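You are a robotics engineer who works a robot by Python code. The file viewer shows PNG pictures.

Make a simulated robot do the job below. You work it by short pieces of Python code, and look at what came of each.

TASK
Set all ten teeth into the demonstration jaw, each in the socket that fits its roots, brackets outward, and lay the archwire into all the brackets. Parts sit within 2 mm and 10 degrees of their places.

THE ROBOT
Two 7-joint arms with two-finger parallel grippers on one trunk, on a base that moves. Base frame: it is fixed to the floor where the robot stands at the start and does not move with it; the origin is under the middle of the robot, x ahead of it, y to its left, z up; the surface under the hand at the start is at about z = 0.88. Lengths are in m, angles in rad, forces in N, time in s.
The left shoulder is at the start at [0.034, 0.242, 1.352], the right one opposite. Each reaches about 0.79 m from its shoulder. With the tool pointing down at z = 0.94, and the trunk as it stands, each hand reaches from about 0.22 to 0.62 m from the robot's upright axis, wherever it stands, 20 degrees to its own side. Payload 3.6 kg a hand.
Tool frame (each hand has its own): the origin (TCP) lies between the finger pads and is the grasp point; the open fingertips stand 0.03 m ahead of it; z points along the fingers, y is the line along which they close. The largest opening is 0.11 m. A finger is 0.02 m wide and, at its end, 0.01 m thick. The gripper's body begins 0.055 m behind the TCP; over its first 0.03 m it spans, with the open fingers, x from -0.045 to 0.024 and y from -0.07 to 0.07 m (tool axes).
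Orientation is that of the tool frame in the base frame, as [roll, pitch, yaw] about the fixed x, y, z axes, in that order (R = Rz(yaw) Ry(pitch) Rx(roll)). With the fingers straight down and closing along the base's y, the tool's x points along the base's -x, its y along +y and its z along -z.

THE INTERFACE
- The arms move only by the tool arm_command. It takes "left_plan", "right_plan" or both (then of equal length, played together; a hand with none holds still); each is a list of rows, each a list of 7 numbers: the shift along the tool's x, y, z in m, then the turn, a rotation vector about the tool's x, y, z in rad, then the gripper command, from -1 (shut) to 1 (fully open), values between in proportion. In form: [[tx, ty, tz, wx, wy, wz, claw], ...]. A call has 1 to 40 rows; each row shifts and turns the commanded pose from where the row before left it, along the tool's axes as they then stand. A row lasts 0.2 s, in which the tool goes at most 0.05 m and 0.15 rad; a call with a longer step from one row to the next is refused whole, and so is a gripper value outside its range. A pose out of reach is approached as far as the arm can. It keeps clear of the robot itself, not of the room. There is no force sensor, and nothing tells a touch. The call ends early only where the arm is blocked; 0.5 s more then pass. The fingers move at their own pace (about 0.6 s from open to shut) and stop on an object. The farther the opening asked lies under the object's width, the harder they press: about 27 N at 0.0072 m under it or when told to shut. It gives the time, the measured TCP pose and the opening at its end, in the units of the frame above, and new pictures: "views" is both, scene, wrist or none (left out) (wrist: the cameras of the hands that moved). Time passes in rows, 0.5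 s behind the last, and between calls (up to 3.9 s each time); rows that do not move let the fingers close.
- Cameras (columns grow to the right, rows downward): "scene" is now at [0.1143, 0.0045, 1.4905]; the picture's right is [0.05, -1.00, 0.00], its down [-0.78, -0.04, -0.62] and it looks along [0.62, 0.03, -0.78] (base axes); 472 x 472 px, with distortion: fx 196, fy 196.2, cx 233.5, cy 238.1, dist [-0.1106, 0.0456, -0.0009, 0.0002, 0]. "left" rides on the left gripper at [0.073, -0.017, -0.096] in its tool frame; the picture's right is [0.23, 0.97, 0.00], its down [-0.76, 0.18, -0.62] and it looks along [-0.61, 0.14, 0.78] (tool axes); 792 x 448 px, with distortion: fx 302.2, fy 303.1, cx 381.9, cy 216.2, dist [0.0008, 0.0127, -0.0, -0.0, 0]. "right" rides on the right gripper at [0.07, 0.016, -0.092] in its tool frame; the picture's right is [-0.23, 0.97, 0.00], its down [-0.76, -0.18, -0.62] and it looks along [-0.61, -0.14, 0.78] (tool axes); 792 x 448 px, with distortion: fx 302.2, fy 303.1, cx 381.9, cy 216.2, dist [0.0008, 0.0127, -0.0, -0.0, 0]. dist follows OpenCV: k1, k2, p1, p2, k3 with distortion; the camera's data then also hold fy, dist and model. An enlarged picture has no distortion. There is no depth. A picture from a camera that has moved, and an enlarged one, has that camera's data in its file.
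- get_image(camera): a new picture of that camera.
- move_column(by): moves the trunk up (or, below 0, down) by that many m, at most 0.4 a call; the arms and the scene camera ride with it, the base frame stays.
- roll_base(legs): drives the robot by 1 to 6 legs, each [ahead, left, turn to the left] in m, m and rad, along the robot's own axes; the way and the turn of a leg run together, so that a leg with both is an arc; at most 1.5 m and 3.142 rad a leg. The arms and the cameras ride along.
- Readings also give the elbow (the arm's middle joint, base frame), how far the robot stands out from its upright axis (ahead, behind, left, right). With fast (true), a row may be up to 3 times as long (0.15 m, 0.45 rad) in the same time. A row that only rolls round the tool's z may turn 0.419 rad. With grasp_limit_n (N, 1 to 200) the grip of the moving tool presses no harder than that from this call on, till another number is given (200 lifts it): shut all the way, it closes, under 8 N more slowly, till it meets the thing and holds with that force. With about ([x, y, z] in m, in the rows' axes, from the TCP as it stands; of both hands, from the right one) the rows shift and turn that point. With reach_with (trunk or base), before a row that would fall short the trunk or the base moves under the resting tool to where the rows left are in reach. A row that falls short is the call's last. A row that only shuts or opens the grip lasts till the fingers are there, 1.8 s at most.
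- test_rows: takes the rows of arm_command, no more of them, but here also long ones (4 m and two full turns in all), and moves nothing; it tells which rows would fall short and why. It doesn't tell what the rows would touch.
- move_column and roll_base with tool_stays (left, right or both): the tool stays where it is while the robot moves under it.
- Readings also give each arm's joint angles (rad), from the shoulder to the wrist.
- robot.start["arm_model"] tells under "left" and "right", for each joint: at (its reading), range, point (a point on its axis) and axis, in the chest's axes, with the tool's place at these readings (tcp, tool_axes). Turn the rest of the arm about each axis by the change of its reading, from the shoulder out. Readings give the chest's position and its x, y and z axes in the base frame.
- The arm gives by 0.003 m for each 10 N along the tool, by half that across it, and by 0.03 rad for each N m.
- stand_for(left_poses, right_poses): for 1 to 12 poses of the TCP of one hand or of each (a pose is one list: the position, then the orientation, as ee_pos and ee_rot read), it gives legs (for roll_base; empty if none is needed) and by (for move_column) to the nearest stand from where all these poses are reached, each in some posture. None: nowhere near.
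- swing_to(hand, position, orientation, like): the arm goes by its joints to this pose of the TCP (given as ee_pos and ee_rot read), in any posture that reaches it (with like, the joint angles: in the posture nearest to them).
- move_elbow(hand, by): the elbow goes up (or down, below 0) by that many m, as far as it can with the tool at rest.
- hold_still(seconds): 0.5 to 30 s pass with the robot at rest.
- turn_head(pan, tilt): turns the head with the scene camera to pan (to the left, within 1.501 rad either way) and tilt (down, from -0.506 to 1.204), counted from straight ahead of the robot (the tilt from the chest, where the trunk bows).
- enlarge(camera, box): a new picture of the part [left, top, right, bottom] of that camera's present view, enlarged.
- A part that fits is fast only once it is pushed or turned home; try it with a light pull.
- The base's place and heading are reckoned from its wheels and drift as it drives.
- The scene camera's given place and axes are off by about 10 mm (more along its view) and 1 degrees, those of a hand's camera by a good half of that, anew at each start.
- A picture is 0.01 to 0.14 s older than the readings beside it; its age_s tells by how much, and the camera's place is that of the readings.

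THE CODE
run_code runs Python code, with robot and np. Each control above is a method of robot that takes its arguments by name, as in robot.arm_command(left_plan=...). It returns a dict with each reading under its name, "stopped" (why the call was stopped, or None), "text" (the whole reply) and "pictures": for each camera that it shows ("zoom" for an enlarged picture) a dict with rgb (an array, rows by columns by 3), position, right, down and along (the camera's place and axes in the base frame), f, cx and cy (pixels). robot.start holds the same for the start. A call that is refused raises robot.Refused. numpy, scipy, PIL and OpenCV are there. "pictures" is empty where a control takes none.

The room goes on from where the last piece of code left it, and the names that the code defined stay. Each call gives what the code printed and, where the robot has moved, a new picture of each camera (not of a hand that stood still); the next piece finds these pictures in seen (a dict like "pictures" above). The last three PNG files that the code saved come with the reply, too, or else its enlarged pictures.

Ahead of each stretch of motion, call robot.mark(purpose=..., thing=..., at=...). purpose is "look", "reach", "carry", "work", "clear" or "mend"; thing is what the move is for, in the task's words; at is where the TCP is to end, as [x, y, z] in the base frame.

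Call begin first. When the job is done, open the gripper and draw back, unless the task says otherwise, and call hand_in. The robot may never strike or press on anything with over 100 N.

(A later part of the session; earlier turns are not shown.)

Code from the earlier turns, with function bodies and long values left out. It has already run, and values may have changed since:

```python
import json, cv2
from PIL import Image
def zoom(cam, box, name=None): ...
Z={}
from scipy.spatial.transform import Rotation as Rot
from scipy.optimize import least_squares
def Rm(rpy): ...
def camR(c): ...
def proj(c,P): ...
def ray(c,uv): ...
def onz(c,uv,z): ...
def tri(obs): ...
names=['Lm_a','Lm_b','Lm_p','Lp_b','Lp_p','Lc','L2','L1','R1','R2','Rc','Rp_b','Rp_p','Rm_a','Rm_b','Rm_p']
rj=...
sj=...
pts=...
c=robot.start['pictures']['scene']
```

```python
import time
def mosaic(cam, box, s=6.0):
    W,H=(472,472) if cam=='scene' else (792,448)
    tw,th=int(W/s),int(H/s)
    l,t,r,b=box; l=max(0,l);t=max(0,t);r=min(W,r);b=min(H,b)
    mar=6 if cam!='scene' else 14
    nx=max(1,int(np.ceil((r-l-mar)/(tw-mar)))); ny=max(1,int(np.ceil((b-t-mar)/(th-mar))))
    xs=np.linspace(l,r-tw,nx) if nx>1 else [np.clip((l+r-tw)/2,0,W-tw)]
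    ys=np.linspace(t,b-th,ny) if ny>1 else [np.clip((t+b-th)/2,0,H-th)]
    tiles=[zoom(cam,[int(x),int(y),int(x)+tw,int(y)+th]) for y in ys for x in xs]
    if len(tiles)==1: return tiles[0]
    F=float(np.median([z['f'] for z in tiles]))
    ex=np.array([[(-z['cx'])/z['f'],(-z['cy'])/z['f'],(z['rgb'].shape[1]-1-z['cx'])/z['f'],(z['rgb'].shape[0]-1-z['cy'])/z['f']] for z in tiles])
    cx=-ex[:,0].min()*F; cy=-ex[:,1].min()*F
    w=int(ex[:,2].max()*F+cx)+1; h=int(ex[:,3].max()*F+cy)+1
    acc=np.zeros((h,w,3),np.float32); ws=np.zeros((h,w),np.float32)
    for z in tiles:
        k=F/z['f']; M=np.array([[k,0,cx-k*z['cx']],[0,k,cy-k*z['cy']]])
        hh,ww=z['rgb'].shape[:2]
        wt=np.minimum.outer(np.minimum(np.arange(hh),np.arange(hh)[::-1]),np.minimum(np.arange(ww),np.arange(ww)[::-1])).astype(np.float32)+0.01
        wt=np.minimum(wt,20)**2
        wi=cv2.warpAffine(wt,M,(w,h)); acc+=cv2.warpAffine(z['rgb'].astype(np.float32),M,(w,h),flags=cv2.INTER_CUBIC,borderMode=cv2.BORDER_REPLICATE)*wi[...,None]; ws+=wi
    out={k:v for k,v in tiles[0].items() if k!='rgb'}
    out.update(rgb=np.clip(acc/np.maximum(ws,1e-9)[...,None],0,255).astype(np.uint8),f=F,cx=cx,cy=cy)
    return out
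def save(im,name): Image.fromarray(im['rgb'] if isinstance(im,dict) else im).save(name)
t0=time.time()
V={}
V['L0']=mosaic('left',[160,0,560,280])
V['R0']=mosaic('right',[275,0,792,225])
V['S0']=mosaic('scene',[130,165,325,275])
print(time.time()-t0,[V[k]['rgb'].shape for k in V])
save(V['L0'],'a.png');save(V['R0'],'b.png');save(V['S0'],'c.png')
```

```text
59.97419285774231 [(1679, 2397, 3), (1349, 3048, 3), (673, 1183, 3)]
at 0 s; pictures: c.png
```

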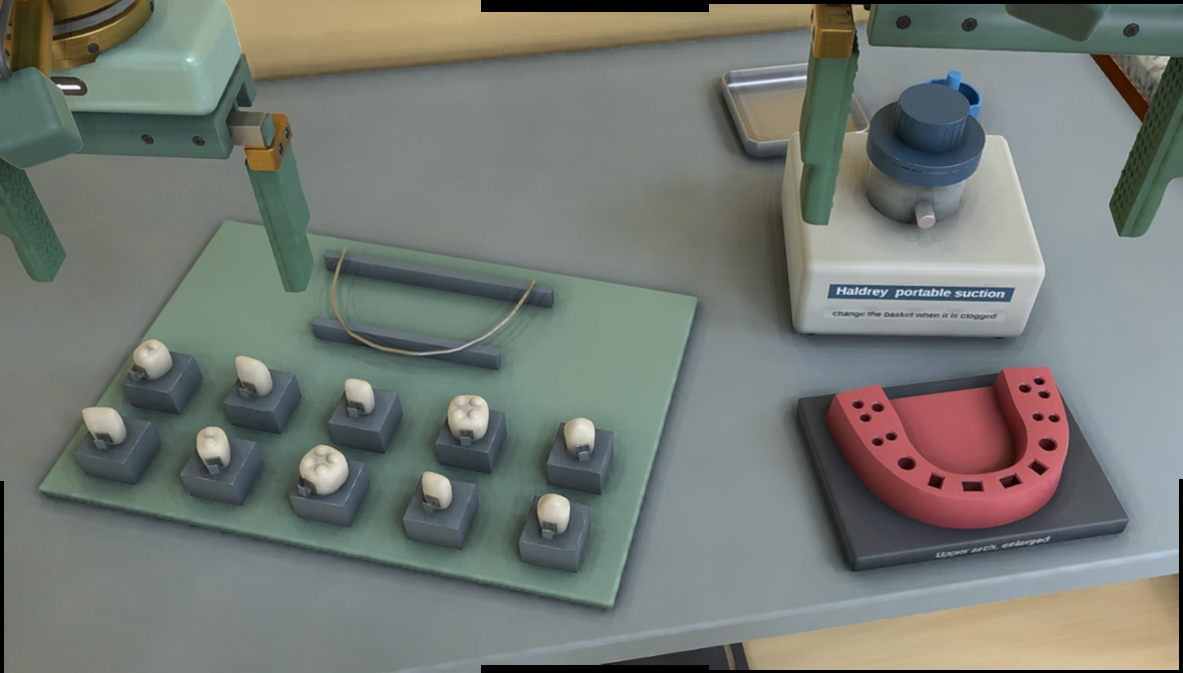

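View /workdir/runs/start0/a.png

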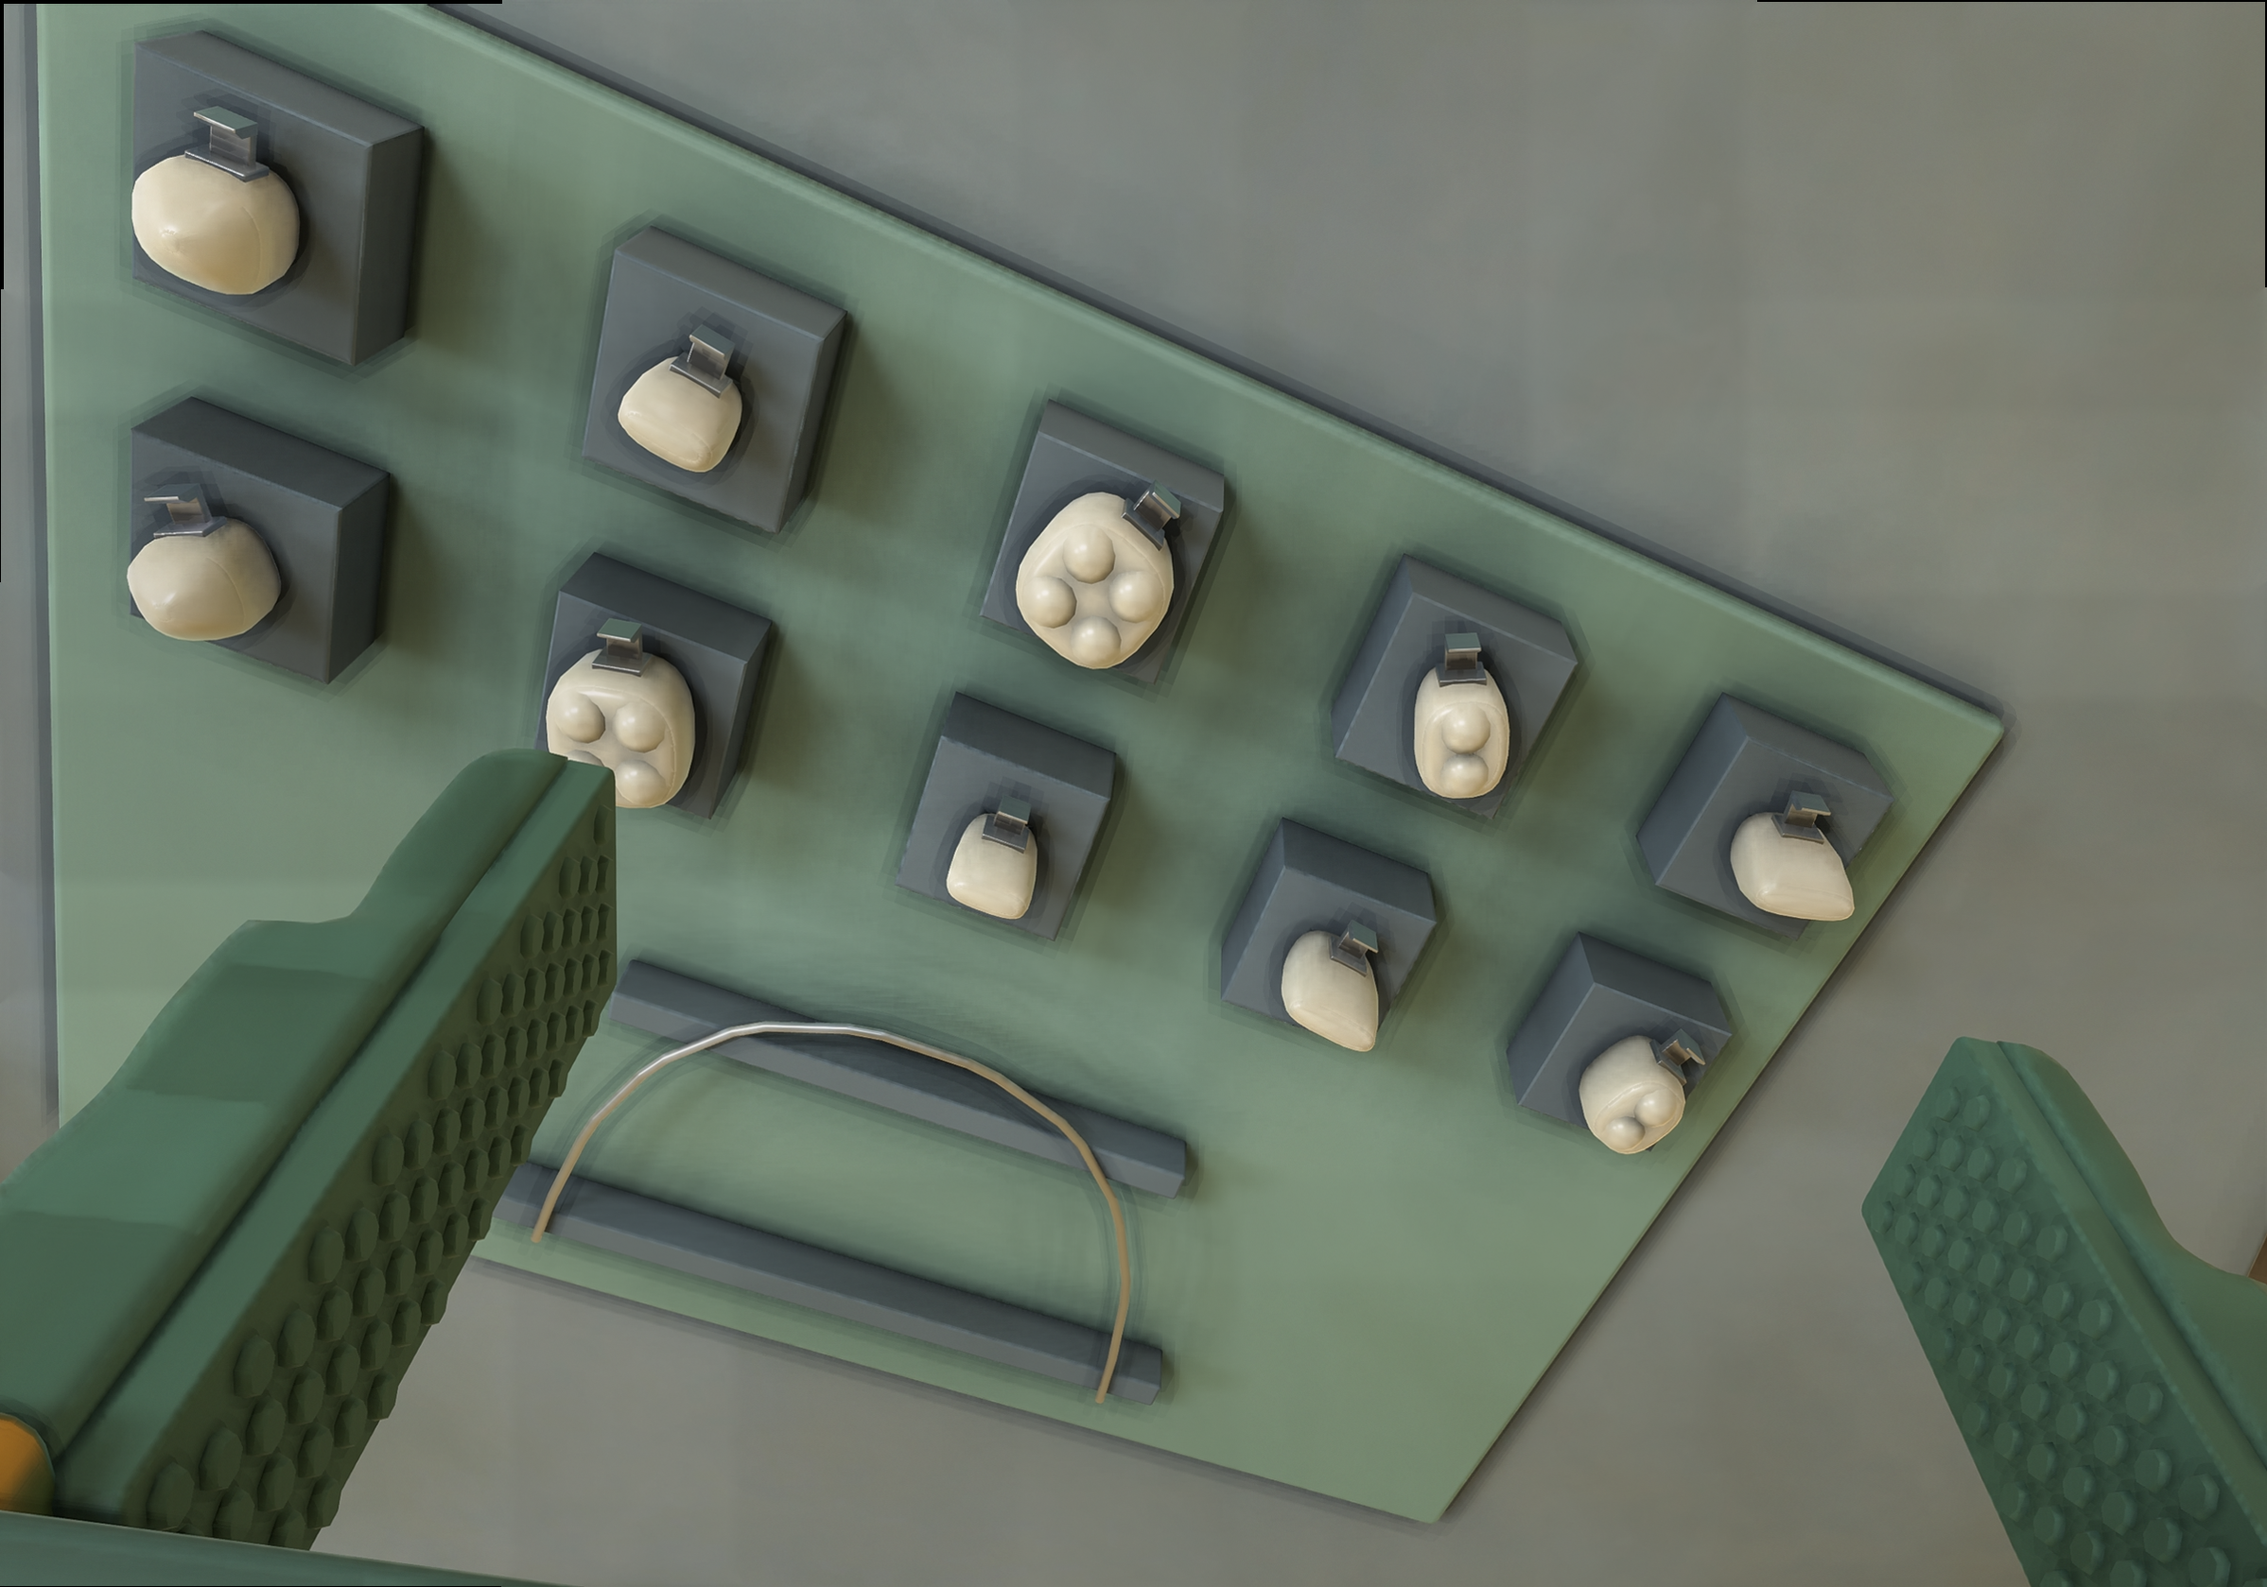

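View /workdir/runs/start0/b.png

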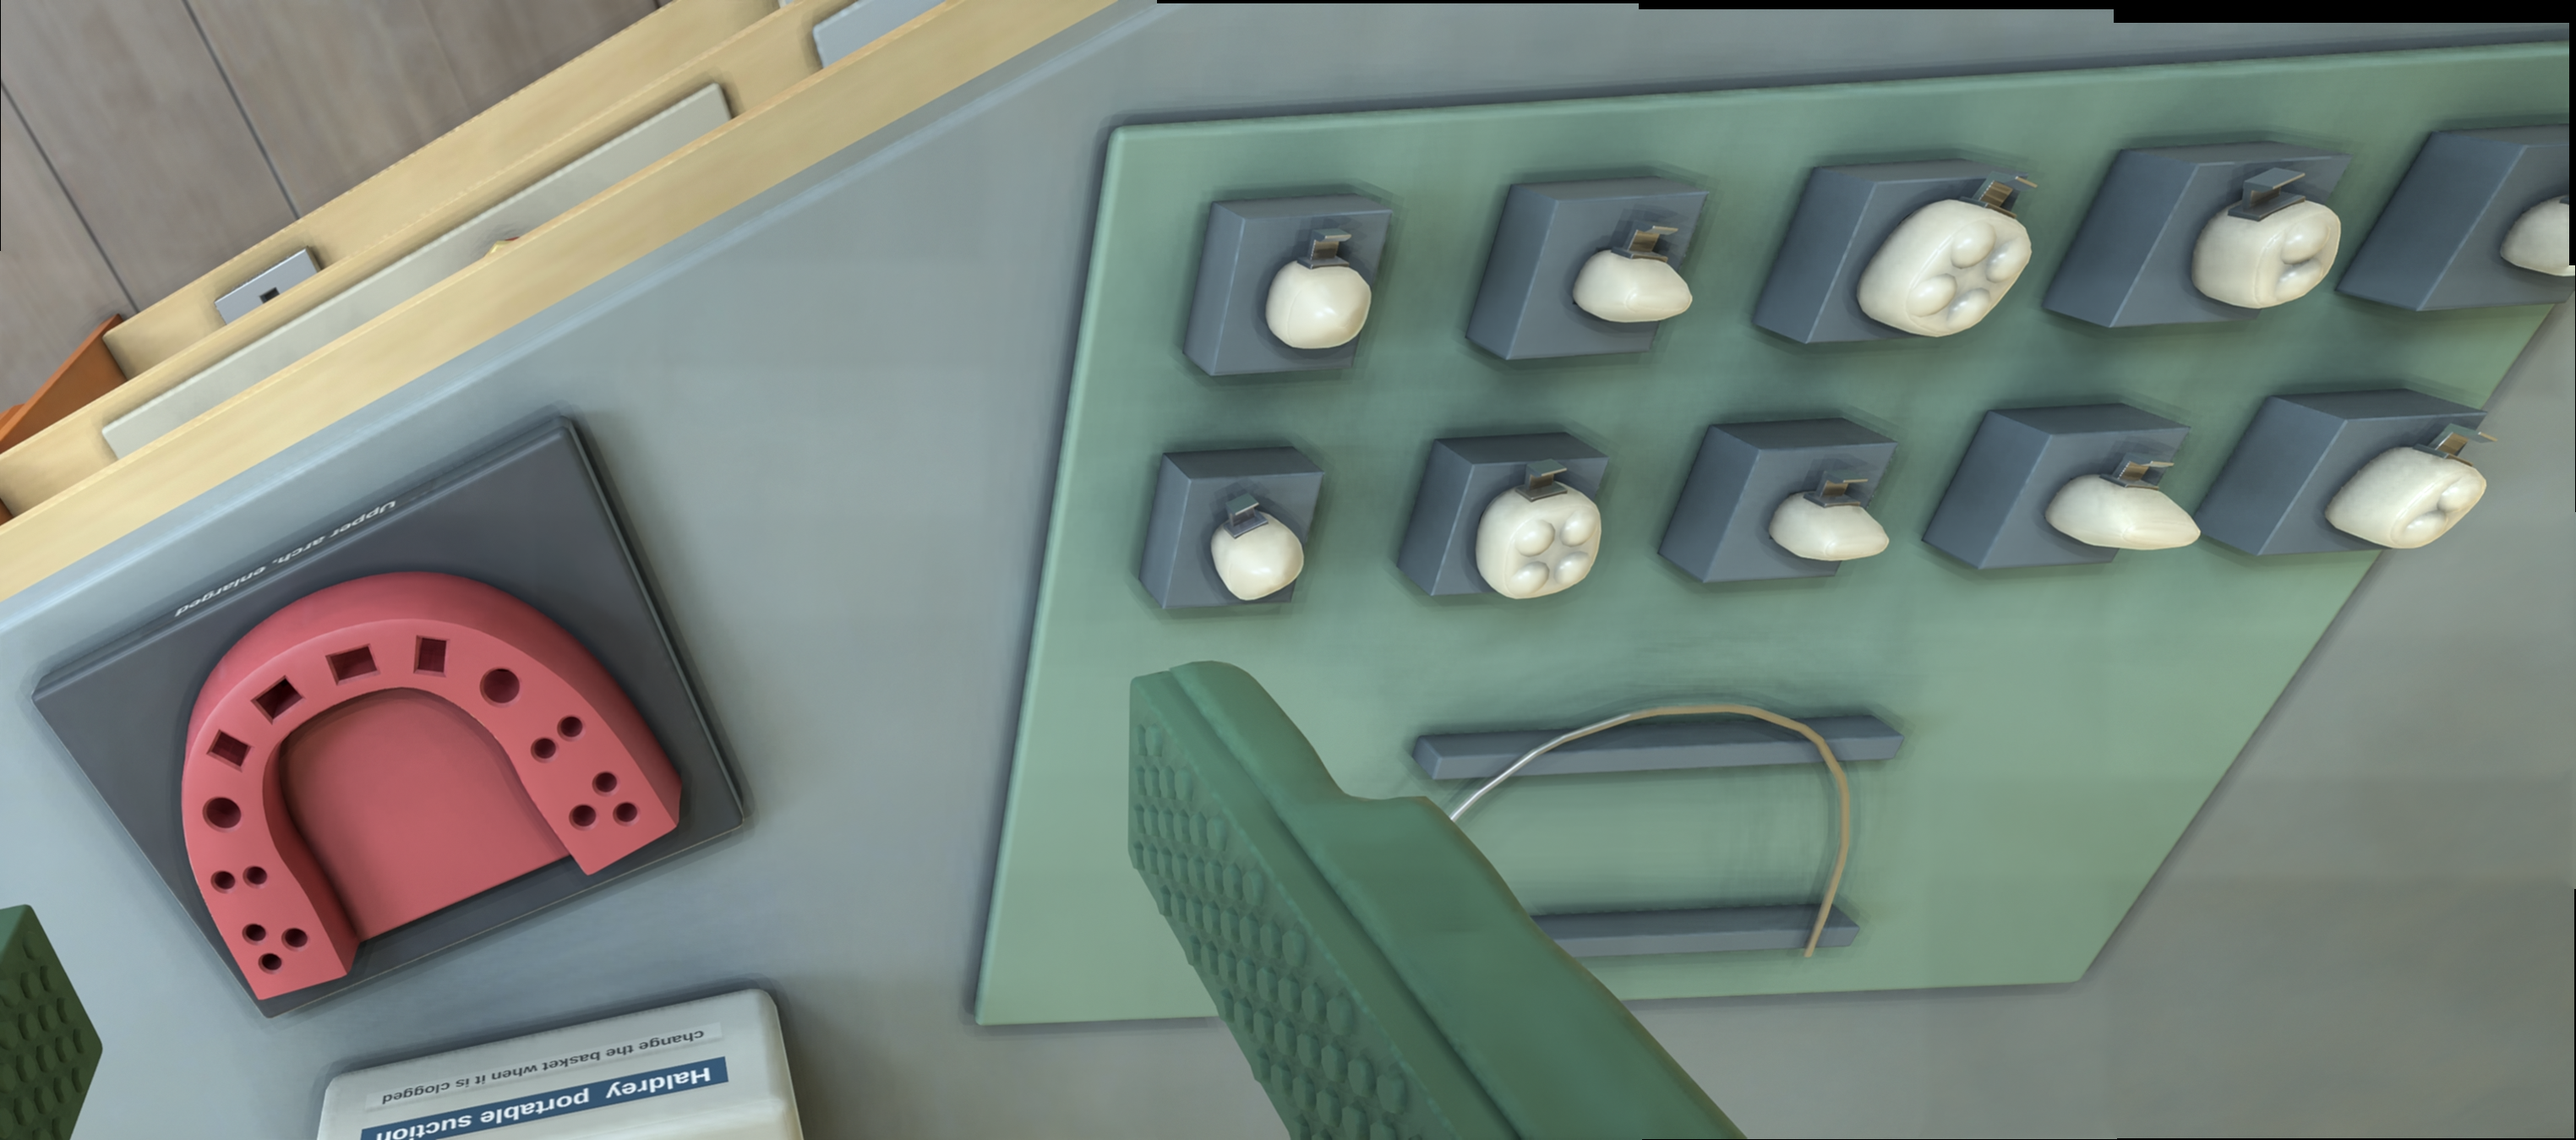

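```python
sL=2397/2296; sR=3048/2576
def S(d,s): return {k:((np.array(v)+0.5)*s-0.5) for k,v in d.items()}
# key: (block, top?, near?, left?)
def parse(txt):
    d={}
    for line in txt.strip().split('\n'):
        b,*rest=line.split()
        for it in rest:
            k,u,v=it.split(','); d[(b,k)]=(float(u),float(v))
    return d
oL=S(parse('''N5 tnr,137,41 tnl,376,148 tfl,357,369 tfr,135,281 bnr,204,31 bnl,429,128 bfl,410,340
N4 tnr,622,252 tnl,833,344 tfl,788,540 tfr,588,461 bnr,659,229 bnl,858,315
N3 tnr,1053,439 tnl,1239,518 tfr,993,623 bnr,1063,405 bnl,1240,483
N2 tnr,1430,602 tnl,1597,672 tfr,1354,767 bnr,1422,561 bnl,1582,629
N1 tnr,1770,746 tnl,1918,808 tfr,1677,894 bnr,1745,702 bnl,1888,763 bfr,1658,847
F5 tnr,133,435 tnl,345,515 tfl,333,692 tfr,132,622 bnr,195,402 bnl,395,479
F4 tnr,566,599 tnl,756,671 tfl,719,829 bnr,603,560 bnl,783,628
F3 tnr,953,745 tnl,1124,808 tfl,1068,952 tfr,906,895 bnr,969,702 bnl,1130,763
F2 tnr,1301,875 tnl,1455,933 tfr,1237,1014 bnr,1297,828 bnl,1446,883
F1 tnr,1613,994 tnl,1755,1047 tfr,1538,1120 bnr,1600,944 bfr,1525,1069'''),sL)
oR=S(parse('''N5 tnr,1243,219 tnl,1392,210 tfr,1211,376 tfl,1354,367 bnr,1212,203 bfr,1183,353
N4 tnr,1555,201 tnl,1709,192 tfr,1505,359 tfl,1650,350 bnr,1511,185 bfr,1466,338
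N3 tnr,1875,183 tfr,1805,343 bnr,1812,167 bfr,1755,322
N2 tnr,2196,165 tnl,2351,155 tfr,2110,327 bnr,2121,151 bfr,2044,307
F5 tnr,1189,478 tnl,1325,471 tfr,1163,608 tfl,1292,601 bnr,1164,453 bfr,1140,580
F4 tnr,1472,463 tnl,1609,456 tfr,1431,595 bnr,1436,439 bfr,1397,566
F3 tnr,1759,449 tnl,1897,442 tfr,1702,582 tfl,1836,574 bnr,1709,425 bfr,1658,552
F2 tnr,2048,435 tnl,2191,427 tfr,1978,569 bnr,1988,410 bfr,1922,540
F1 tnr,2345,419 tnl,2488,411 tfr,2256,555 bnr,2272,396'''),sR)
oS=S(parse('''N5 tnl,519,538 tnr,580,548 tfr,590,503 bnl,521,563 bnr,577,572
N4 tnl,402,515 tnr,461,526 tfr,478,482 bnl,406,541 bnr,461,549
N3 tnl,289,495 tnr,346,504 tfr,368,462
N2 tnl,181,473 tnr,236,484 tfr,263,442
N1 tnl,75,453 tnr,129,463 tfr,160,423
F5 tnl,545,459 tnr,604,469 tfr,613,427
F4 tnl,434,440 tnr,491,449 tfr,506,409
F3 tnl,328,421 tnr,382,430 tfr,402,391
F2 tnl,223,402 tnr,277,411 tfr,301,374
F1 tnl,121,383 tnr,174,393 tfr,202,355'''),1)
def Rz(a): return np.array([[np.cos(a),-np.sin(a),0],[np.sin(a),np.cos(a),0],[0,0,1]])
def blk(m,b):
    x,y,z,a,pu,pv,w,d,h=m
    return np.array([x,y,z])+Rz(a)@np.array([pu*(b[0]=='F'),pv*(3-int(b[1])),0])
def corner(m,b,k):
    x,y,z,a,pu,pv,w,d,h=m
    return blk(m,b)+Rz(a)@np.array([d/2*(1 if k[1]=='f' else -1),w/2*(1 if k[2]=='l' else -1),0 if k[0]=='t' else -h])
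def adj(c,dx):
    R=Rot.from_rotvec(dx[3:6]).as_matrix()@camR(c); o=dict(c); o.update(position=c['position']+dx[:3],right=R[:,0],down=R[:,1],along=R[:,2]); return o
def res(p):
    m=p[:9]; out=[]
    for i,(k,o,sp,sr) in enumerate([('L0',oL,.004,.007),('R0',oR,.004,.007),('S0',oS,.008,.012)]):
        dx=p[9+6*i:15+6*i]; c=adj(V[k],dx)
        P=np.array([corner(m,*kk) for kk in o]); out.append(((proj(c,P)-np.array(list(o.values())))/1.2).ravel()); out+=[dx[:3]/sp,dx[3:]/sr]
    return np.concatenate(out)
p0=np.r_[0.54,0.21,0.9,-0.12,0.07,0.07,0.035,0.035,0.02,np.zeros(18)]
s=least_squares(res,p0,x_scale=0.01); print(s.x[:9],s.x[9:].reshape(3,6),np.sqrt(np.mean(s.fun**2)),np.abs(s.fun).max())
m0=s.x[:9]; C0={k:adj(V[k],s.x[9+6*i:15+6*i]) for i,k in enumerate(['L0','R0','S0'])}
R0=lambda u,v:(C0['R0'],(np.array([u,v])+.5)*sR-.5); L0=lambda u,v:(C0['L0'],(np.array([u,v])+.5)*sL-.5); S0=lambda u,v:(C0['S0'],(u,v))
for nm,o in [('N5 tip',[L0(172,240),R0(1333,315)]),('F5 tip',[L0(170,610),R0(1267,572)]),
 ('N5 lip top r',[L0(196,116),R0(1322,238)]),('N5 lip top l',[L0(246,136),R0(1352,235)]),('N5 plate top r',[L0(188,158),R0(1311,266)]),('N5 plate top l',[L0(253,181),R0(1349,263)]),
 ('N4 lip r',[L0(698,341),R0(1650,233)]),('N4 lip l',[L0(732,363),R0(1678,231)]),
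 ('F4 lip r',[L0(605,645),R0(1533,474)]),('F4 lip l',[L0(646,649),R0(1566,468)]),
 ('N2 lip r',[L0(1466,657),R0(2268,188)]),('N2 lip l',[L0(1501,656),R0(2305,175)]),
 ('wire end l',[L0(1114,1418),R0(1808,954),S0(344,250)]),('wire end r',[L0(543,1255),S0(534,282)]),
 ('bar top',[L0(1201,1182),R0(1905,735)]),('mat c',[L0(1455,1541),R0(2080,981),S0(224,221)]),
 ('suction',[R0(770,1105),S0(797,262)]),('jaw Lc',[R0(499,685),S0(906,463)]),('jaw Rc',[R0(222,812),S0(1047,444)]),('jaw Rmp',[R0(294,937),S0(1025,388)]),('plate',[R0(570,422),S0(848,557)])]:
    P,e=tri(o); print(nm,P,'h',round((P[2]-m0[2])*1e3,1),np.array(e)*1e3)
for b in ['N5','N4','N3','N2','N1','F5','F4','F3','F2','F1']: print(b,blk(m0,b))
```

```text
[ 0.5537  0.2175  0.9007 -0.1733  0.0625  0.0757  0.0363  0.0361  0.0228] [[ 0.0029  0.     -0.0079  0.008  -0.004  -0.0063]
 [-0.0038  0.0036  0.01   -0.0073 -0.0057  0.0029]
 [ 0.0039 -0.0146 -0.0087  0.0128 -0.0082  0.0095]] 1.153685272965748 4.373104292415017
N5 tip [0.527  0.0672 0.9257] h 25.0 [0.4824 0.4824]
F5 tip [0.589  0.0564 0.9239] h 23.2 [0.043 0.043]
N5 lip top r [0.5119 0.0677 0.9141] h 13.4 [0.0877 0.0877]
N5 lip top l [0.513  0.0748 0.9139] h 13.2 [0.1537 0.1537]
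N5 plate top r [0.5179 0.0657 0.9141] h 13.4 [0.3027 0.3027]
N5 plate top l [0.5192 0.0749 0.9135] h 12.8 [0.1325 0.1325]
N4 lip r [0.5276 0.1441 0.9146] h 13.9 [0.4763 0.4763]
N4 lip l [0.5289 0.15   0.9156] h 14.9 [0.0861 0.0861]
F4 lip r [0.5833 0.1278 0.9122] h 11.5 [0.5229 0.5229]
F4 lip l [0.5826 0.1354 0.9131] h 12.4 [0.02 0.02]
N2 lip r [0.5505 0.2844 0.914 ] h 13.3 [0.0712 0.0712]
N2 lip l [0.5488 0.2905 0.9152] h 14.5 [0.3037 0.3037]
wire end l [0.7799 0.2567 0.8939] h -6.8 [1.6195 1.18   2.723 ]
wire end r [0.7485 0.1073 0.8977] h -3.0 [1.8446 1.8446]
bar top [0.699  0.263  0.8919] h -8.8 [1.1004 1.1004]
mat c [0.832  0.3718 0.8733] h -27.4 [2.2659 1.0694 3.199 ]
suction [ 0.7628 -0.0927  0.9063] h 5.6 [6.3732 6.3732]
jaw Lc [ 0.5853 -0.1541  0.8996] h -1.1 [1.4723 1.4723]
jaw Rc [ 0.6069 -0.2487  0.8992] h -1.5 [2.6422 2.6422]
jaw Rmp [ 0.6588 -0.243   0.8959] h -4.8 [2.3913 2.3913]
plate [ 0.5225 -0.1172  0.881 ] h -19.7 [2.8636 2.8636]
N5 [0.5276 0.0684 0.9007]
N4 [0.5406 0.143  0.9007]
N3 [0.5537 0.2175 0.9007]
N2 [0.5667 0.2921 0.9007]
N1 [0.5798 0.3666 0.9007]
F5 [0.5892 0.0577 0.9007]
F4 [0.6022 0.1322 0.9007]
F3 [0.6153 0.2068 0.9007]
F2 [0.6283 0.2813 0.9007]
F1 [0.6414 0.3559 0.9007]
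at 0 s; pictures: none, as the robot has not moved
```

```python
AM=robot.start['arm_model']
def fk_chest(h,q):
    a=AM[h]; T=np.eye(4); pts=[]; axs=[]
    for i in range(7):
        p=np.array(a['point'][i]); ax=np.array(a['axis'][i]); ax=ax/np.linalg.norm(ax)
        pts.append(T[:3,:3]@p+T[:3,3]); axs.append(T[:3,:3]@ax)
        R=Rot.from_rotvec(ax*(q[i]-a['at'][i])).as_matrix(); M=np.eye(4); M[:3,:3]=R; M[:3,3]=p-R@p; T=T@M
    Rt=np.array(a['tool_axes']).T; u,s_,vt=np.linalg.svd(Rt)
    return T[:3,:3]@np.array(a['tcp'])+T[:3,3], T[:3,:3]@(u@vt), np.array(pts), np.array(axs)
def fk(h,q,cp,cR):
    p,R,pts,axs=fk_chest(h,q); return cp+cR@p,cR@R,cp+pts@cR.T
st=robot.start
cp0=np.array(st['chest position']); cR0=np.array(st['chest axes']).T
for h in ['left','right']:
    p,R,_=fk(h,st[h+'_joint angles'],cp0,cR0); print(p,st[h+'_ee_pos'],Rot.from_matrix(R).as_euler('xyz'))
def ik(h,p,R,q0,cp,cR,qref=None):
    rg=np.array(AM[h]['range']); qref=q0 if qref is None else qref
    def f(q):
        a,B,_=fk(h,q,cp,cR); return np.r_[(a-p)*100,Rot.from_matrix(B@R.T).as_rotvec()*20,(q-qref)*0.05]
    s=least_squares(f,np.clip(q0,rg[:,0]+.051,rg[:,1]-.051),bounds=(rg[:,0]+.05,rg[:,1]-.05)); return s.x,np.linalg.norm(s.fun[:6])
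def Rdown(xa):  # tool pointing down, tool x at base angle xa (deg)
    a=np.radians(xa); x=np.array([np.cos(a),np.sin(a),0]); z=np.array([0,0,-1.]); return np.c_[x,np.cross(z,x),z]
cp1=cp0+np.array([0.2,-0.22,-0.1])
q0=np.array(st['left_joint angles'])
for nm,p in [('N1',(0.58,0.367,0.945)),('F1',(0.641,0.356,0.945)),('N5',(0.528,0.068,0.945)),('wire',(0.75,0.2,0.92)),('Lm',(0.63,-0.132,0.945)),('Rm',(0.655,-0.25,0.945)),('L1',(0.57,-0.2,0.945))]:
    for xa in [180,90,270]:
        q,e=ik('left',np.array(p),Rdown(xa),q0+np.r_[np.zeros(6),np.radians(xa-180)],cp1,cR0); print(nm,xa,q,round(e,3),fk('left',q,cp1,cR0)[2][3])
c=C0['S0']
print(onz(c,[(795,332),(1020,336)],0.878))
for z in [0.93,0.95,0.97]: print(onz(c,[(797,262),(1043,264),(790,135)],z))
for z in [1.0,1.03,1.06]: print(onz(c,[(933,103)],z))
```

```text
[0.5107 0.2359 1.1476] [0.5116, 0.2355, 1.1478] [ 3.1405 -0.0013 -3.1393]
[ 0.4742 -0.1171  1.2307] [0.4759, -0.1168, 1.2316] [-3.1415 -0.0019  3.1407]
N1 180 [ 0.9311  1.3966 -1.1425  1.3647  1.9713 -1.5614  0.4111] 0.0 [0.3039 0.3243 1.2108]
N1 90 [ 0.9311  1.3966 -1.1425  1.3648  1.9713 -1.5614 -1.1596] 0.0 [0.3039 0.3243 1.2108]
N1 270 [ 0.9312  1.3967 -1.1426  1.3648  1.9713 -1.5613  1.9819] 0.0 [0.3039 0.3243 1.2108]
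F1 180 [ 0.9518  1.1587 -0.9649  1.1194  1.8911 -1.7496  0.435 ] 0.0 [0.3602 0.2979 1.1749]
F1 90 [ 0.9518  1.1587 -0.9649  1.1194  1.8911 -1.7497 -1.1357] 0.0 [0.3602 0.2979 1.1749]
F1 270 [ 0.9518  1.1589 -0.965   1.1195  1.8912 -1.7495  2.0058] 0.0 [0.3602 0.2979 1.1749]
N5 180 [ 0.8758  1.1591 -1.159   2.22    1.7681 -1.8413  1.5924] 0.0 [0.3525 0.2969 1.1603]
N5 90 [ 0.8758  1.159  -1.159   2.22    1.7681 -1.8414  0.0217] 0.0 [0.3525 0.2968 1.1603]
N5 270 [ 2.0233  1.0097 -2.5156  2.188   1.7442 -1.1136  2.952 ] 1.012 [0.4087 0.2767 1.3024]
wire 180 [ 1.1254  0.7192 -1.0686  0.9153  1.7423 -1.7861  0.6779] 0.0 [0.463  0.2079 1.1468]
wire 90 [ 1.1254  0.7191 -1.0687  0.9153  1.7423 -1.7861 -0.8928] 0.0 [0.463  0.2079 1.1468]
wire 270 [ 1.1253  0.7193 -1.0686  0.9155  1.7423 -1.7861  2.2489] 0.0 [0.463  0.2079 1.1468]
Lm 180 [ 1.0856  0.418  -1.2596  1.6983  1.8225 -2.1008  1.8913] 0.0 [0.4949 0.1229 1.1109]
Lm 90 [ 1.0856  0.4179 -1.2597  1.6982  1.8225 -2.1008  0.3206] 0.0 [0.4949 0.1229 1.1109]
Lm 270 [ 1.9987  0.1057 -2.5156  1.6952  2.2443 -0.8089  2.952 ] 0.072 [0.5317 0.0375 1.3479]
Rm 180 [ 1.162   0.038  -1.3079  1.2917  1.7562 -2.0422  1.855 ] 0.0 [0.5191 0.0053 1.1229]
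Rm 90 [ 1.162   0.0379 -1.308   1.2915  1.7562 -2.0422  0.2841] 0.0 [0.5191 0.0053 1.1229]
Rm 270 [ 1.8735 -0.183  -2.4121  1.2916  2.479  -1.0055  2.952 ] 0.001 [ 0.5324 -0.0543  1.3095]
L1 180 [ 1.0993  0.281  -1.3714  1.7998  1.8323 -2.1266  2.1664] 0.0 [0.5051 0.0807 1.1062]
L1 90 [ 1.0993  0.2809 -1.3714  1.7997  1.8324 -2.1266  0.5956] 0.0 [0.5051 0.0806 1.1062]
L1 270 [ 2.0678 -0.121  -2.5156  1.7453  2.4242 -0.7016  2.952 ] 1.607 [ 0.5204 -0.033   1.3663]
[[ 0.7227 -0.0875  0.878 ]
 [ 0.7267 -0.2519  0.878 ]]
[[ 0.7409 -0.0843  0.93  ]
 [ 0.7471 -0.2581  0.93  ]
 [ 0.8909 -0.0833  0.93  ]]
[[ 0.7184 -0.0816  0.95  ]
 [ 0.7243 -0.2491  0.95  ]
 [ 0.8628 -0.0807  0.95  ]]
[[ 0.6958 -0.079   0.97  ]
 [ 0.7015 -0.2401  0.97  ]
 [ 0.8348 -0.078   0.97  ]]
[[ 0.8352 -0.1767  1.    ]]
[[ 0.7906 -0.1663  1.03  ]]
[[ 0.7459 -0.1559  1.06  ]]
at 0 s; pictures: none, as the robot has not moved
```

```python
def tool_cam(h,stt,c):
    R=Rm(stt[h+'_ee_rot']); p=np.array(stt[h+'_ee_pos']); return R.T@(c['position']-p), R.T@camR(c)
tcR,RcR=tool_cam('right',st,st['pictures']['right']); tcL,RcL=tool_cam('left',st,st['pictures']['left'])
print(tcR,RcR,tcL,RcL)
tcR=np.array([0.07,0.016,-0.092]); tcL=np.array([0.073,-0.017,-0.096])
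J=np.array([0.61,-0.195,0.91])
qr=np.array(st['right_joint angles'])
for px in [(640,120),(130,150)]:
  for az in [245,265]:
    el=np.radians(26); a=np.radians(az); D=0.31
    cpos=J+D*np.array([np.cos(el)*np.cos(a),np.cos(el)*np.sin(a),np.sin(el)])
    v=(J-cpos)/D
    dt=RcR@np.array([(px[0]-381.9)/302.2,(px[1]-216.2)/303.1,1]); dt/=np.linalg.norm(dt)
    Rr=Rot.align_vectors([v,[0,0,-1]],[dt,[0,0,1]],weights=[1e6,1])[0].as_matrix()
    p=cpos-Rr@tcR
    q,e=ik('right',p,Rr,qr,cp1,cR0)
    pts=np.array([[0,0,.03],[-.045,.07,-.055],[-.045,-.07,-.055],[.024,.07,-.055],[.024,-.07,-.055]])@Rr.T+p
    print(px,az,'p',p,'rpy',Rot.from_matrix(Rr).as_euler('xyz'),'tilt',np.degrees(np.arccos(-Rr[2,2])),'turn',np.degrees(Rot.from_matrix(Rr@Rm(st['right_ee_rot']).T).magnitude()),q,e)
    print('  dist',np.linalg.norm(pts[:,:2]-J[:2],axis=1),pts[:,2],'elbow',fk('right',q,cp1,cR0)[2][3])
```

```text
[ 0.0722  0.0159 -0.0918] [[-0.2259 -0.7626 -0.6062]
 [ 0.9741 -0.1767 -0.1408]
 [ 0.0003 -0.6223  0.7828]] [ 0.0717 -0.0148 -0.0945] [[ 0.2253 -0.7614 -0.6079]
 [ 0.9743  0.1756  0.1412]
 [-0.0008 -0.6241  0.7814]]
(640, 120) 245 p [ 0.5769 -0.4215  0.9698] rpy [ 2.8511  0.2104 -2.9682] tilt 20.451403546362705 turn 23.49967829871124 [ 1.5648  1.0602 -1.8914  2.1709 -2.0997  1.0905 -2.4911] 0.00024805906362702164
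  dist [0.2189 0.1715 0.3022 0.1994 0.3171] [0.9417 1.0504 1.0112 1.036  0.9967] elbow [ 0.4099 -0.7205  1.2345]
(640, 120) 265 p [ 0.6563 -0.4192  0.9698] rpy [ 2.8511  0.2104 -2.6191] tilt 20.45140354636269 turn 37.58699164746094 [ 1.8976  0.7565 -2.3088  1.8436 -1.5712  0.7934 -2.952 ] 2.0305882625494567
  dist [0.2189 0.1715 0.3022 0.1994 0.3171] [0.9417 1.0504 1.0112 1.036  0.9967] elbow [ 0.4712 -0.6603  1.3013]
(130, 150) 245 p [ 0.4606 -0.3656  0.969 ] rpy [-2.8365  0.0824 -0.6919] tilt 18.088036149994785 turn 140.17692535990975 [ 2.1545  0.0445 -2.5156  2.4633 -2.5537  0.7541 -2.952 ] 7.546440385964383
  dist [0.2178 0.3137 0.1821 0.3106 0.178 ] [0.9405 1.004  1.0459 0.9983 1.0403] elbow [ 0.5135 -0.4586  1.3932]
(130, 150) 265 p [ 0.528  -0.4064  0.969 ] rpy [-2.8365  0.0824 -0.3429] tilt 18.088036149994807 turn 159.90903005860827 [ 2.4038 -0.2175 -2.5156  2.4633 -2.4977  0.616  -2.952 ] 15.108417164551843
  dist [0.2178 0.3137 0.1821 0.3106 0.178 ] [0.9405 1.004  1.0459 0.9983 1.0403] elbow [ 0.4619 -0.3778  1.4496]
at 0 s; pictures: none, as the robot has not moved
```

```python
def show(r):
    for k in ['stopped','time_s','left_ee_pos','left_ee_rot','left_width','right_ee_pos','right_ee_rot','right_width','robot x, y, heading','chest position','left_joint angles','left_elbow']: print(k,r.get(k))
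robot.mark(purpose='reach',thing='teeth and demonstration jaw',at=[0.512,0.236,1.148])
r=robot.roll_base(legs=[[0.2,-0.22,0.0]],tool_stays='left'); show(r); print(r['text'][:300])
if not r['stopped']:
    r=robot.move_column(by=-0.1,tool_stays='left'); print(r['text'])
ST=r
```

```text
stopped None
time_s 6.5
left_ee_pos [0.5157, 0.2341, 1.1487]
left_ee_rot [3.14, -0.002, -3.137]
left_width 0.1098
right_ee_pos [0.6807, -0.3365, 1.2303]
right_ee_rot [3.141, -0.001, -3.136]
right_width 0.1103
robot x, y, heading [0.2048, -0.2228, 0.002]
chest position [0.2201, -0.2238, 1.3536]
left_joint angles [0.97, 1.662, -1.012, 2.098, 2.129, -1.778, 1.007]
left_elbow [0.2423, 0.3344, 1.3657]
time_s: 6.5
left_ee_pos: [0.5157, 0.2341, 1.1487]
left_ee_rot: [3.14, -0.002, -3.137]
left_width: 0.1098
left_joint angles: [0.97, 1.662, -1.012, 2.098, 2.129, -1.778, 1.007]
left_elbow: [0.2423, 0.3344, 1.3657]
right_ee_pos: [0.6807, -0.3365, 1.2303]
right_ee_rot: [3.141, -0.001, -3.136]
right_widt
time_s: 8.6
left_ee_pos: [0.5159, 0.2344, 1.1491]
left_ee_rot: [3.14, 0.0, -3.137]
left_width: 0.1098
left_joint angles: [1.047, 1.719, -0.707, 2.115, 2.531, -2.162, 1.208]
left_elbow: [0.247, 0.3302, 1.2835]
right_ee_pos: [0.6817, -0.3367, 1.1324]
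right_ee_rot: [3.141, 0.0, -3.136]
right_width: 0.1103
right_joint angles: [2.049, 0.485, -1.862, 1.677, -1.772, 1.726, -2.552]
right_elbow: [0.5306, -0.5839, 1.3524]
trunk travel left (down, up): [-0.366, 0.397]
robot x, y, heading: [0.2047, -0.2227, 0.004]
stands out: [0.532, 0.305, 0.62, 0.432]
chest position: [0.2404, -0.2221, 1.2526]
chest axes: [[0.9955, 0.0043, -0.095], [-0.0044, 1.0, -0.0002], [0.095, 0.0006, 0.9955]]
head pan, tilt: [0.052, 0.897]
at 9 s; pictures: scene, right, left
```

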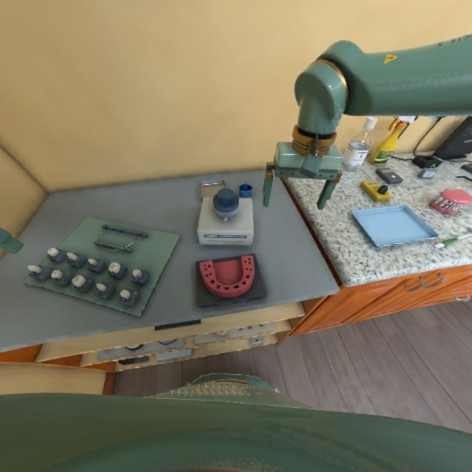

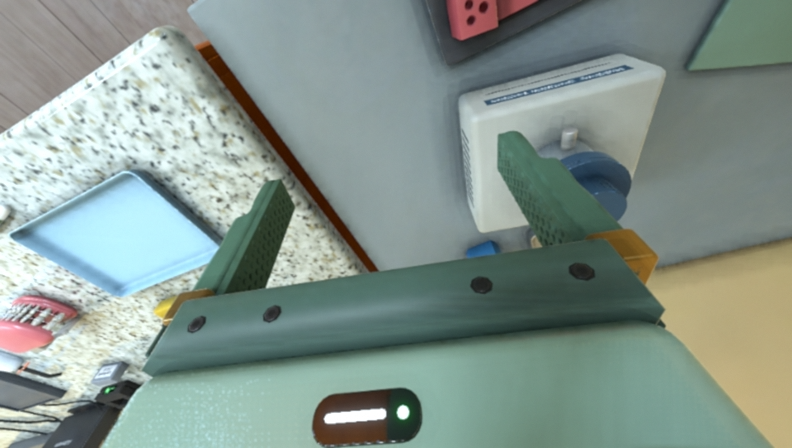

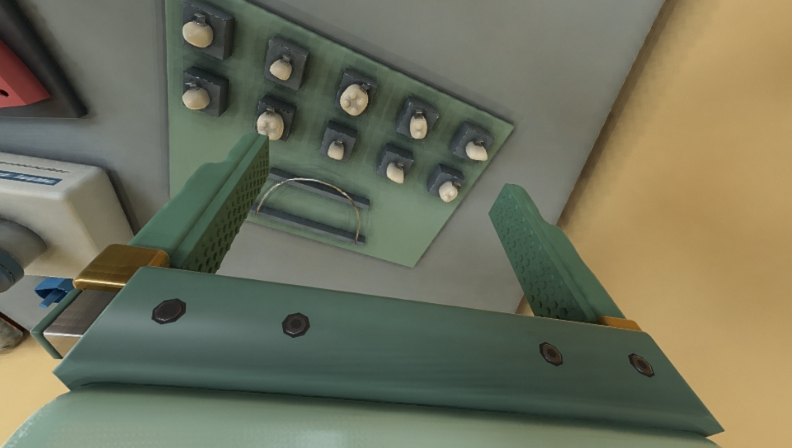

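```python
br={'N5':[(188,158),(253,181),(196,116),(246,136)],'N4':[(680,373),(729,401),(698,341),(732,363)],'N3':[(1137,513),(1174,554),(1163,490),(1190,522)],
'N2':[(1458,691),(1505,690),(1466,657),(1501,656)],'N1':[(1802,842),(1846,857),(1820,815),(1853,826)],'F5':[(155,543),(208,541),(146,506),(180,504)],
'F4':[(599,676),(652,682),(605,645),(646,649)],'F3':[(995,847),(1036,863),(1010,822),(1040,834)],'F2':[(1350,970),(1386,989),(1369,952),(1394,965)],'F1':[(1680,1071),(1709,1099),(1705,1057),(1726,1077)]}
beta={}
for b,uv in br.items():
    P=onz(C0['L0'],(np.array(uv)+.5)*sL-.5,m0[2]+0.0135); c=blk(m0,b)
    t=(P[1]-P[0])+(P[3]-P[2]); a=np.degrees(np.arctan2(t[1],t[0]))+90
    d1=(P[0]+P[1])/2-c; d2=(P[2]+P[3])/2-c
    print(b,round(a,1),'plate',round(np.degrees(np.arctan2(d1[1],d1[0]))%360,1),round(np.hypot(*d1[:2])*1e3,1),'lip',round(np.degrees(np.arctan2(d2[1],d2[0]))%360,1),round(np.hypot(*d2[:2])*1e3,1),'w',np.linalg.norm(P[1]-P[0])*1e3,np.linalg.norm(P[3]-P[2])*1e3)
    beta[b]=a
LOG=[]
def log(r,tag):
    e={k:v for k,v in r.items() if k not in('pictures','text')}; e['tag']=tag
    for h in ['left','right','scene']:
        pc=robot.get_image(camera=h)['pictures'][h]; e['cam_'+h]=pc
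    LOG.append(e); 
    for h in ['left','right']:
        p,R,_=fk(h,e[h+'_joint angles'],np.array(e['chest position']),np.array(e['chest axes']).T)
        t,Rc=tool_cam(h,e,e['cam_'+h])
        print(h,'ee',e[h+'_ee_pos'],e[h+'_ee_rot'],'w',e[h+'_width'],'fk-ee',(p-e[h+'_ee_pos'])*1e3,'cam in tool',t*1e3,Rot.from_matrix(Rc).as_rotvec())
    return e
e=log(ST,'stand')
r=robot.get_image(camera='left'); print(r.keys()); print(r['text'])
c=Z['lf2']; print(Rot.from_matrix(RcL).as_rotvec(),Rot.from_matrix(RcR).as_rotvec())
def in_tool(c,tc,Rc):
    o=dict(c); o.update(position=np.array(tc),right=Rc[:,0],down=Rc[:,1],along=Rc[:,2]); return o
print(proj(in_tool(Z['lf2'],tcL,RcL),[[.01,.055,.03],[-.01,.055,.03]]),proj(in_tool(Z['lf1'],tcL,RcL),[[.01,-.055,.03],[-.01,-.055,.03]]))
```

```text
N5 172.7 plate 167.4 9.1 lip 169.0 15.3 w 9.543855289035287 7.242157786746321
N4 160.8 plate 160.3 6.8 lip 162.5 12.9 w 8.574355029804142 6.020952645053573
N3 143.7 plate 152.8 14.1 lip 152.9 20.2 w 9.467334984016292 7.0910732227673305
N2 194.0 plate 195.5 11.2 lip 194.9 17.7 w 8.860192408571363 6.513610557649813
N1 173.8 plate 185.7 7.6 lip 183.9 13.9 w 10.06642908878963 7.433620077207498
F5 195.1 plate 195.3 9.1 lip 197.1 15.4 w 9.525327654261721 6.085756552156392
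F4 186.3 plate 181.0 13.5 lip 180.6 19.7 w 9.69527439574023 7.4287345938479215
F3 168.6 plate 170.9 6.7 lip 170.6 13.0 w 8.635138560180387 6.272086532991074
F2 162.2 plate 159.1 7.8 lip 161.6 13.5 w 9.036421503264076 6.195117177611551
F1 148.4 plate 151.3 11.5 lip 152.0 17.7 w 10.614659313824355 7.564774685780238
left ee [0.5159, 0.2344, 1.1491] [3.14, 0.0, -3.137] w 0.1098 fk-ee [-0.7628 -0.1291 -0.2151] cam in tool [ 72.1741 -15.8182 -94.5253] [-0.5645 -0.4496  1.286 ]
right ee [0.6817, -0.3367, 1.1324] [3.141, 0.0, -3.136] w 0.1103 fk-ee [-0.6751  0.121  -0.2249] cam in tool [ 72.1139  15.658  -91.8907] [-0.4773 -0.6027  1.7253]
dict_keys(['stopped', 'text', 'taken', 'pictures'])
taken
[-0.5685 -0.451   1.2893] [-0.4776 -0.6015  1.7224]
[[233.1778  44.7286]
 [146.7898 202.9484]] [[462.9038  50.1539]
 [465.438  245.7815]]
at 9 s; pictures: none, as the robot has not moved
```

```python
CMD={'left':(np.array(ST['left_ee_pos']),Rm(ST['left_ee_rot'])),'right':(np.array(ST['right_ee_pos']),Rm(ST['right_ee_rot']))}
CLAW={'left':1.0,'right':1.0}
def claw(w): return float(np.clip(2*w/0.11-1,-1,1))
def ss(t): t=np.clip(t,0,1); return t*t*(3-2*t)
def slerp(A,B,t): return Rot.from_rotvec(Rot.from_matrix(B@A.T).as_rotvec()*t).as_matrix()@A
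def line(a,b,n,c0,c1,ease=ss):
    return [(a[0]+(b[0]-a[0])*ease(i/n),slerp(a[1],b[1],ease(i/n)),c0+(c1-c0)*i/n) for i in range(1,n+1)]
def torows(h,poses):
    p,R=CMD[h]; rows=[]
    for q,Q,c in poses:
        rows.append([float(x) for x in np.r_[R.T@(q-p),Rot.from_matrix(R.T@Q).as_rotvec(),c]]); p,R=q,Q
    a=np.array(rows); assert np.linalg.norm(a[:,:3],axis=1).max()<0.05 and np.linalg.norm(a[:,3:6],axis=1).max()<0.15,(np.linalg.norm(a[:,:3],axis=1).max(),np.linalg.norm(a[:,3:6],axis=1).max())
    return rows
def go(left=None,right=None,tag='',test=False,**kw):
    plans={h+'_plan':torows(h,ps) for h,ps in [('left',left),('right',right)] if ps}
    if test: return robot.test_rows(**plans)
    r=robot.arm_command(**plans,**kw)
    for h,ps in [('left',left),('right',right)]:
        if ps: CMD[h]=ps[-1][:2]; CLAW[h]=ps[-1][2]
    print('stopped:',r['stopped'],'t',r['time_s'],'chest',r['chest position'],'q',r['left_joint angles'])
    e=log(r,tag); e['cmd']=dict(CMD)
    for h,ps in [('left',left),('right',right)]:
        if ps: print(h,'ee-cmd mm',(np.array(r[h+'_ee_pos'])-CMD[h][0])*1e3,'deg',np.degrees(Rot.from_matrix(Rm(r[h+'_ee_rot'])@CMD[h][1].T).as_rotvec()))
    return e
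el=np.radians(25); a=np.radians(245); D=0.33
cpos=J+D*np.array([np.cos(el)*np.cos(a),np.cos(el)*np.sin(a),np.sin(el)]); v=(J-cpos)/D
dt=RcR@np.array([(640-381.9)/302.2,(120-216.2)/303.1,1]); dt/=np.linalg.norm(dt)
Rpark=Rot.align_vectors([v,[0,0,-1]],[dt,[0,0,1]],weights=[1e6,1])[0].as_matrix(); ppark=cpos-Rpark@tcR
print(ppark)
pre=(blk(m0,'N3')+[0,0,0.085],Rdown(242))
midL=(CMD['left'][0]*0.45+pre[0]*0.55,slerp(CMD['left'][1],pre[1],0.55))
midR=(CMD['right'][0]*0.4+ppark*0.6,slerp(CMD['right'][1],Rpark,0.6))
pl=line(CMD['left'],midL,7,1,claw(0.07)); pr=line(CMD['right'],midR,7,1,-0.2)
print(go(pl,pr,test=True)['text'])
robot.mark(purpose='reach',thing='molar tooth',at=[float(x) for x in pre[0]])
e=go(pl,pr,'mid1')
```

```text
[ 0.5688 -0.4389  0.9744]
every row is in reach
stopped: None t 10.6 chest [0.2406, -0.2222, 1.2525] q [0.904, 1.651, -0.852, 2.115, 2.176, -1.826, 1.649]
left ee [0.5363, 0.2248, 1.059] [3.141, -0.006, -2.545] w 0.0701 fk-ee [-0.2801  0.2072  0.3581] cam in tool [ 70.2641 -14.988  -95.289 ] [-0.5677 -0.4515  1.287 ]
right ee [0.6153, -0.3988, 1.0368] [2.955, 0.123, -3.032] w 0.0439 fk-ee [-0.2803  0.023   0.7893] cam in tool [ 71.3367  16.4093 -93.3444] [-0.4792 -0.6025  1.7233]
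left ee-cmd mm [-0.3688 -0.3263 -0.2311] deg [-0.2059  0.2908 -0.0362]
right ee-cmd mm [ 1.3623 -0.8084 -0.8284] deg [-0.0315  0.1889 -0.1438]
at 11 s; pictures: scene, right, left
```

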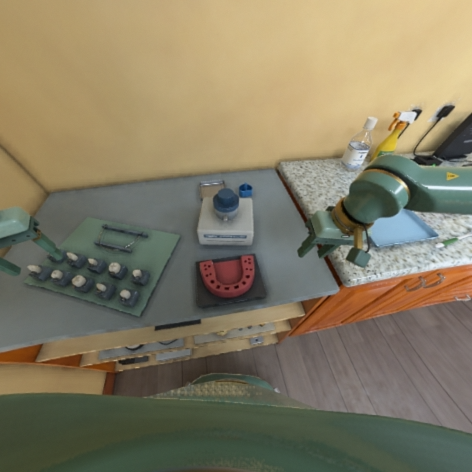

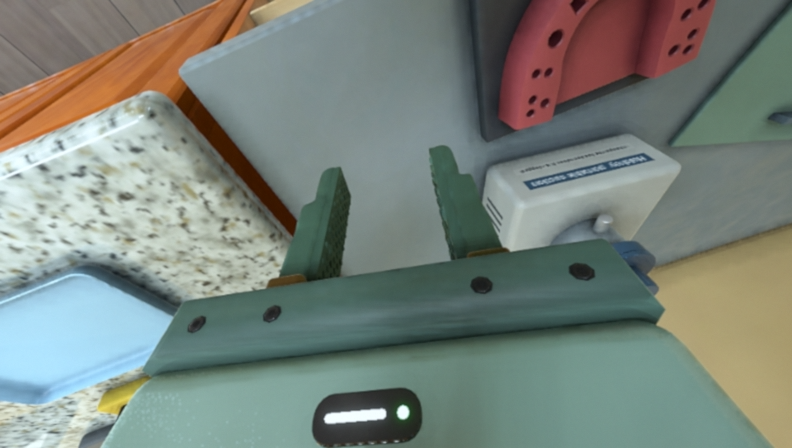

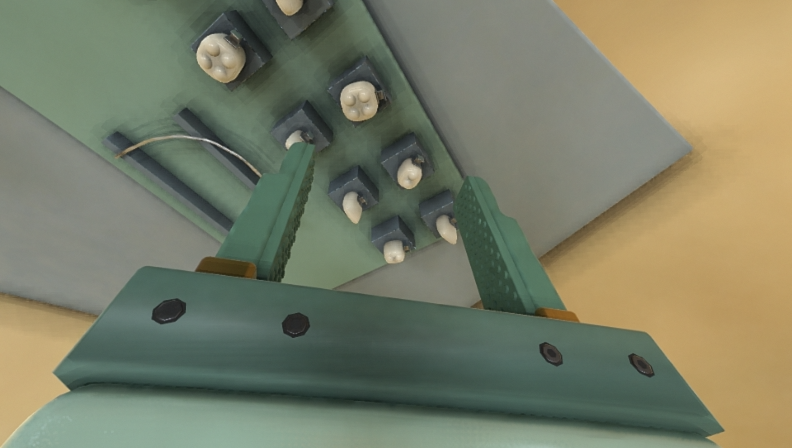

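```python
V['L1']=mosaic('left',[180,0,510,270])
V['R1']=mosaic('right',[470,0,730,145])
V['S1']=mosaic('scene',[190,245,268,310])
save(V['L1'],'L1.png'); save(V['R1'],'R1.png'); print(V['L1']['rgb'].shape,V['R1']['rgb'].shape)
```

```text
(1618, 1979, 3) (874, 1539, 3)
at 11 s; pictures: L1.png, R1.png
```

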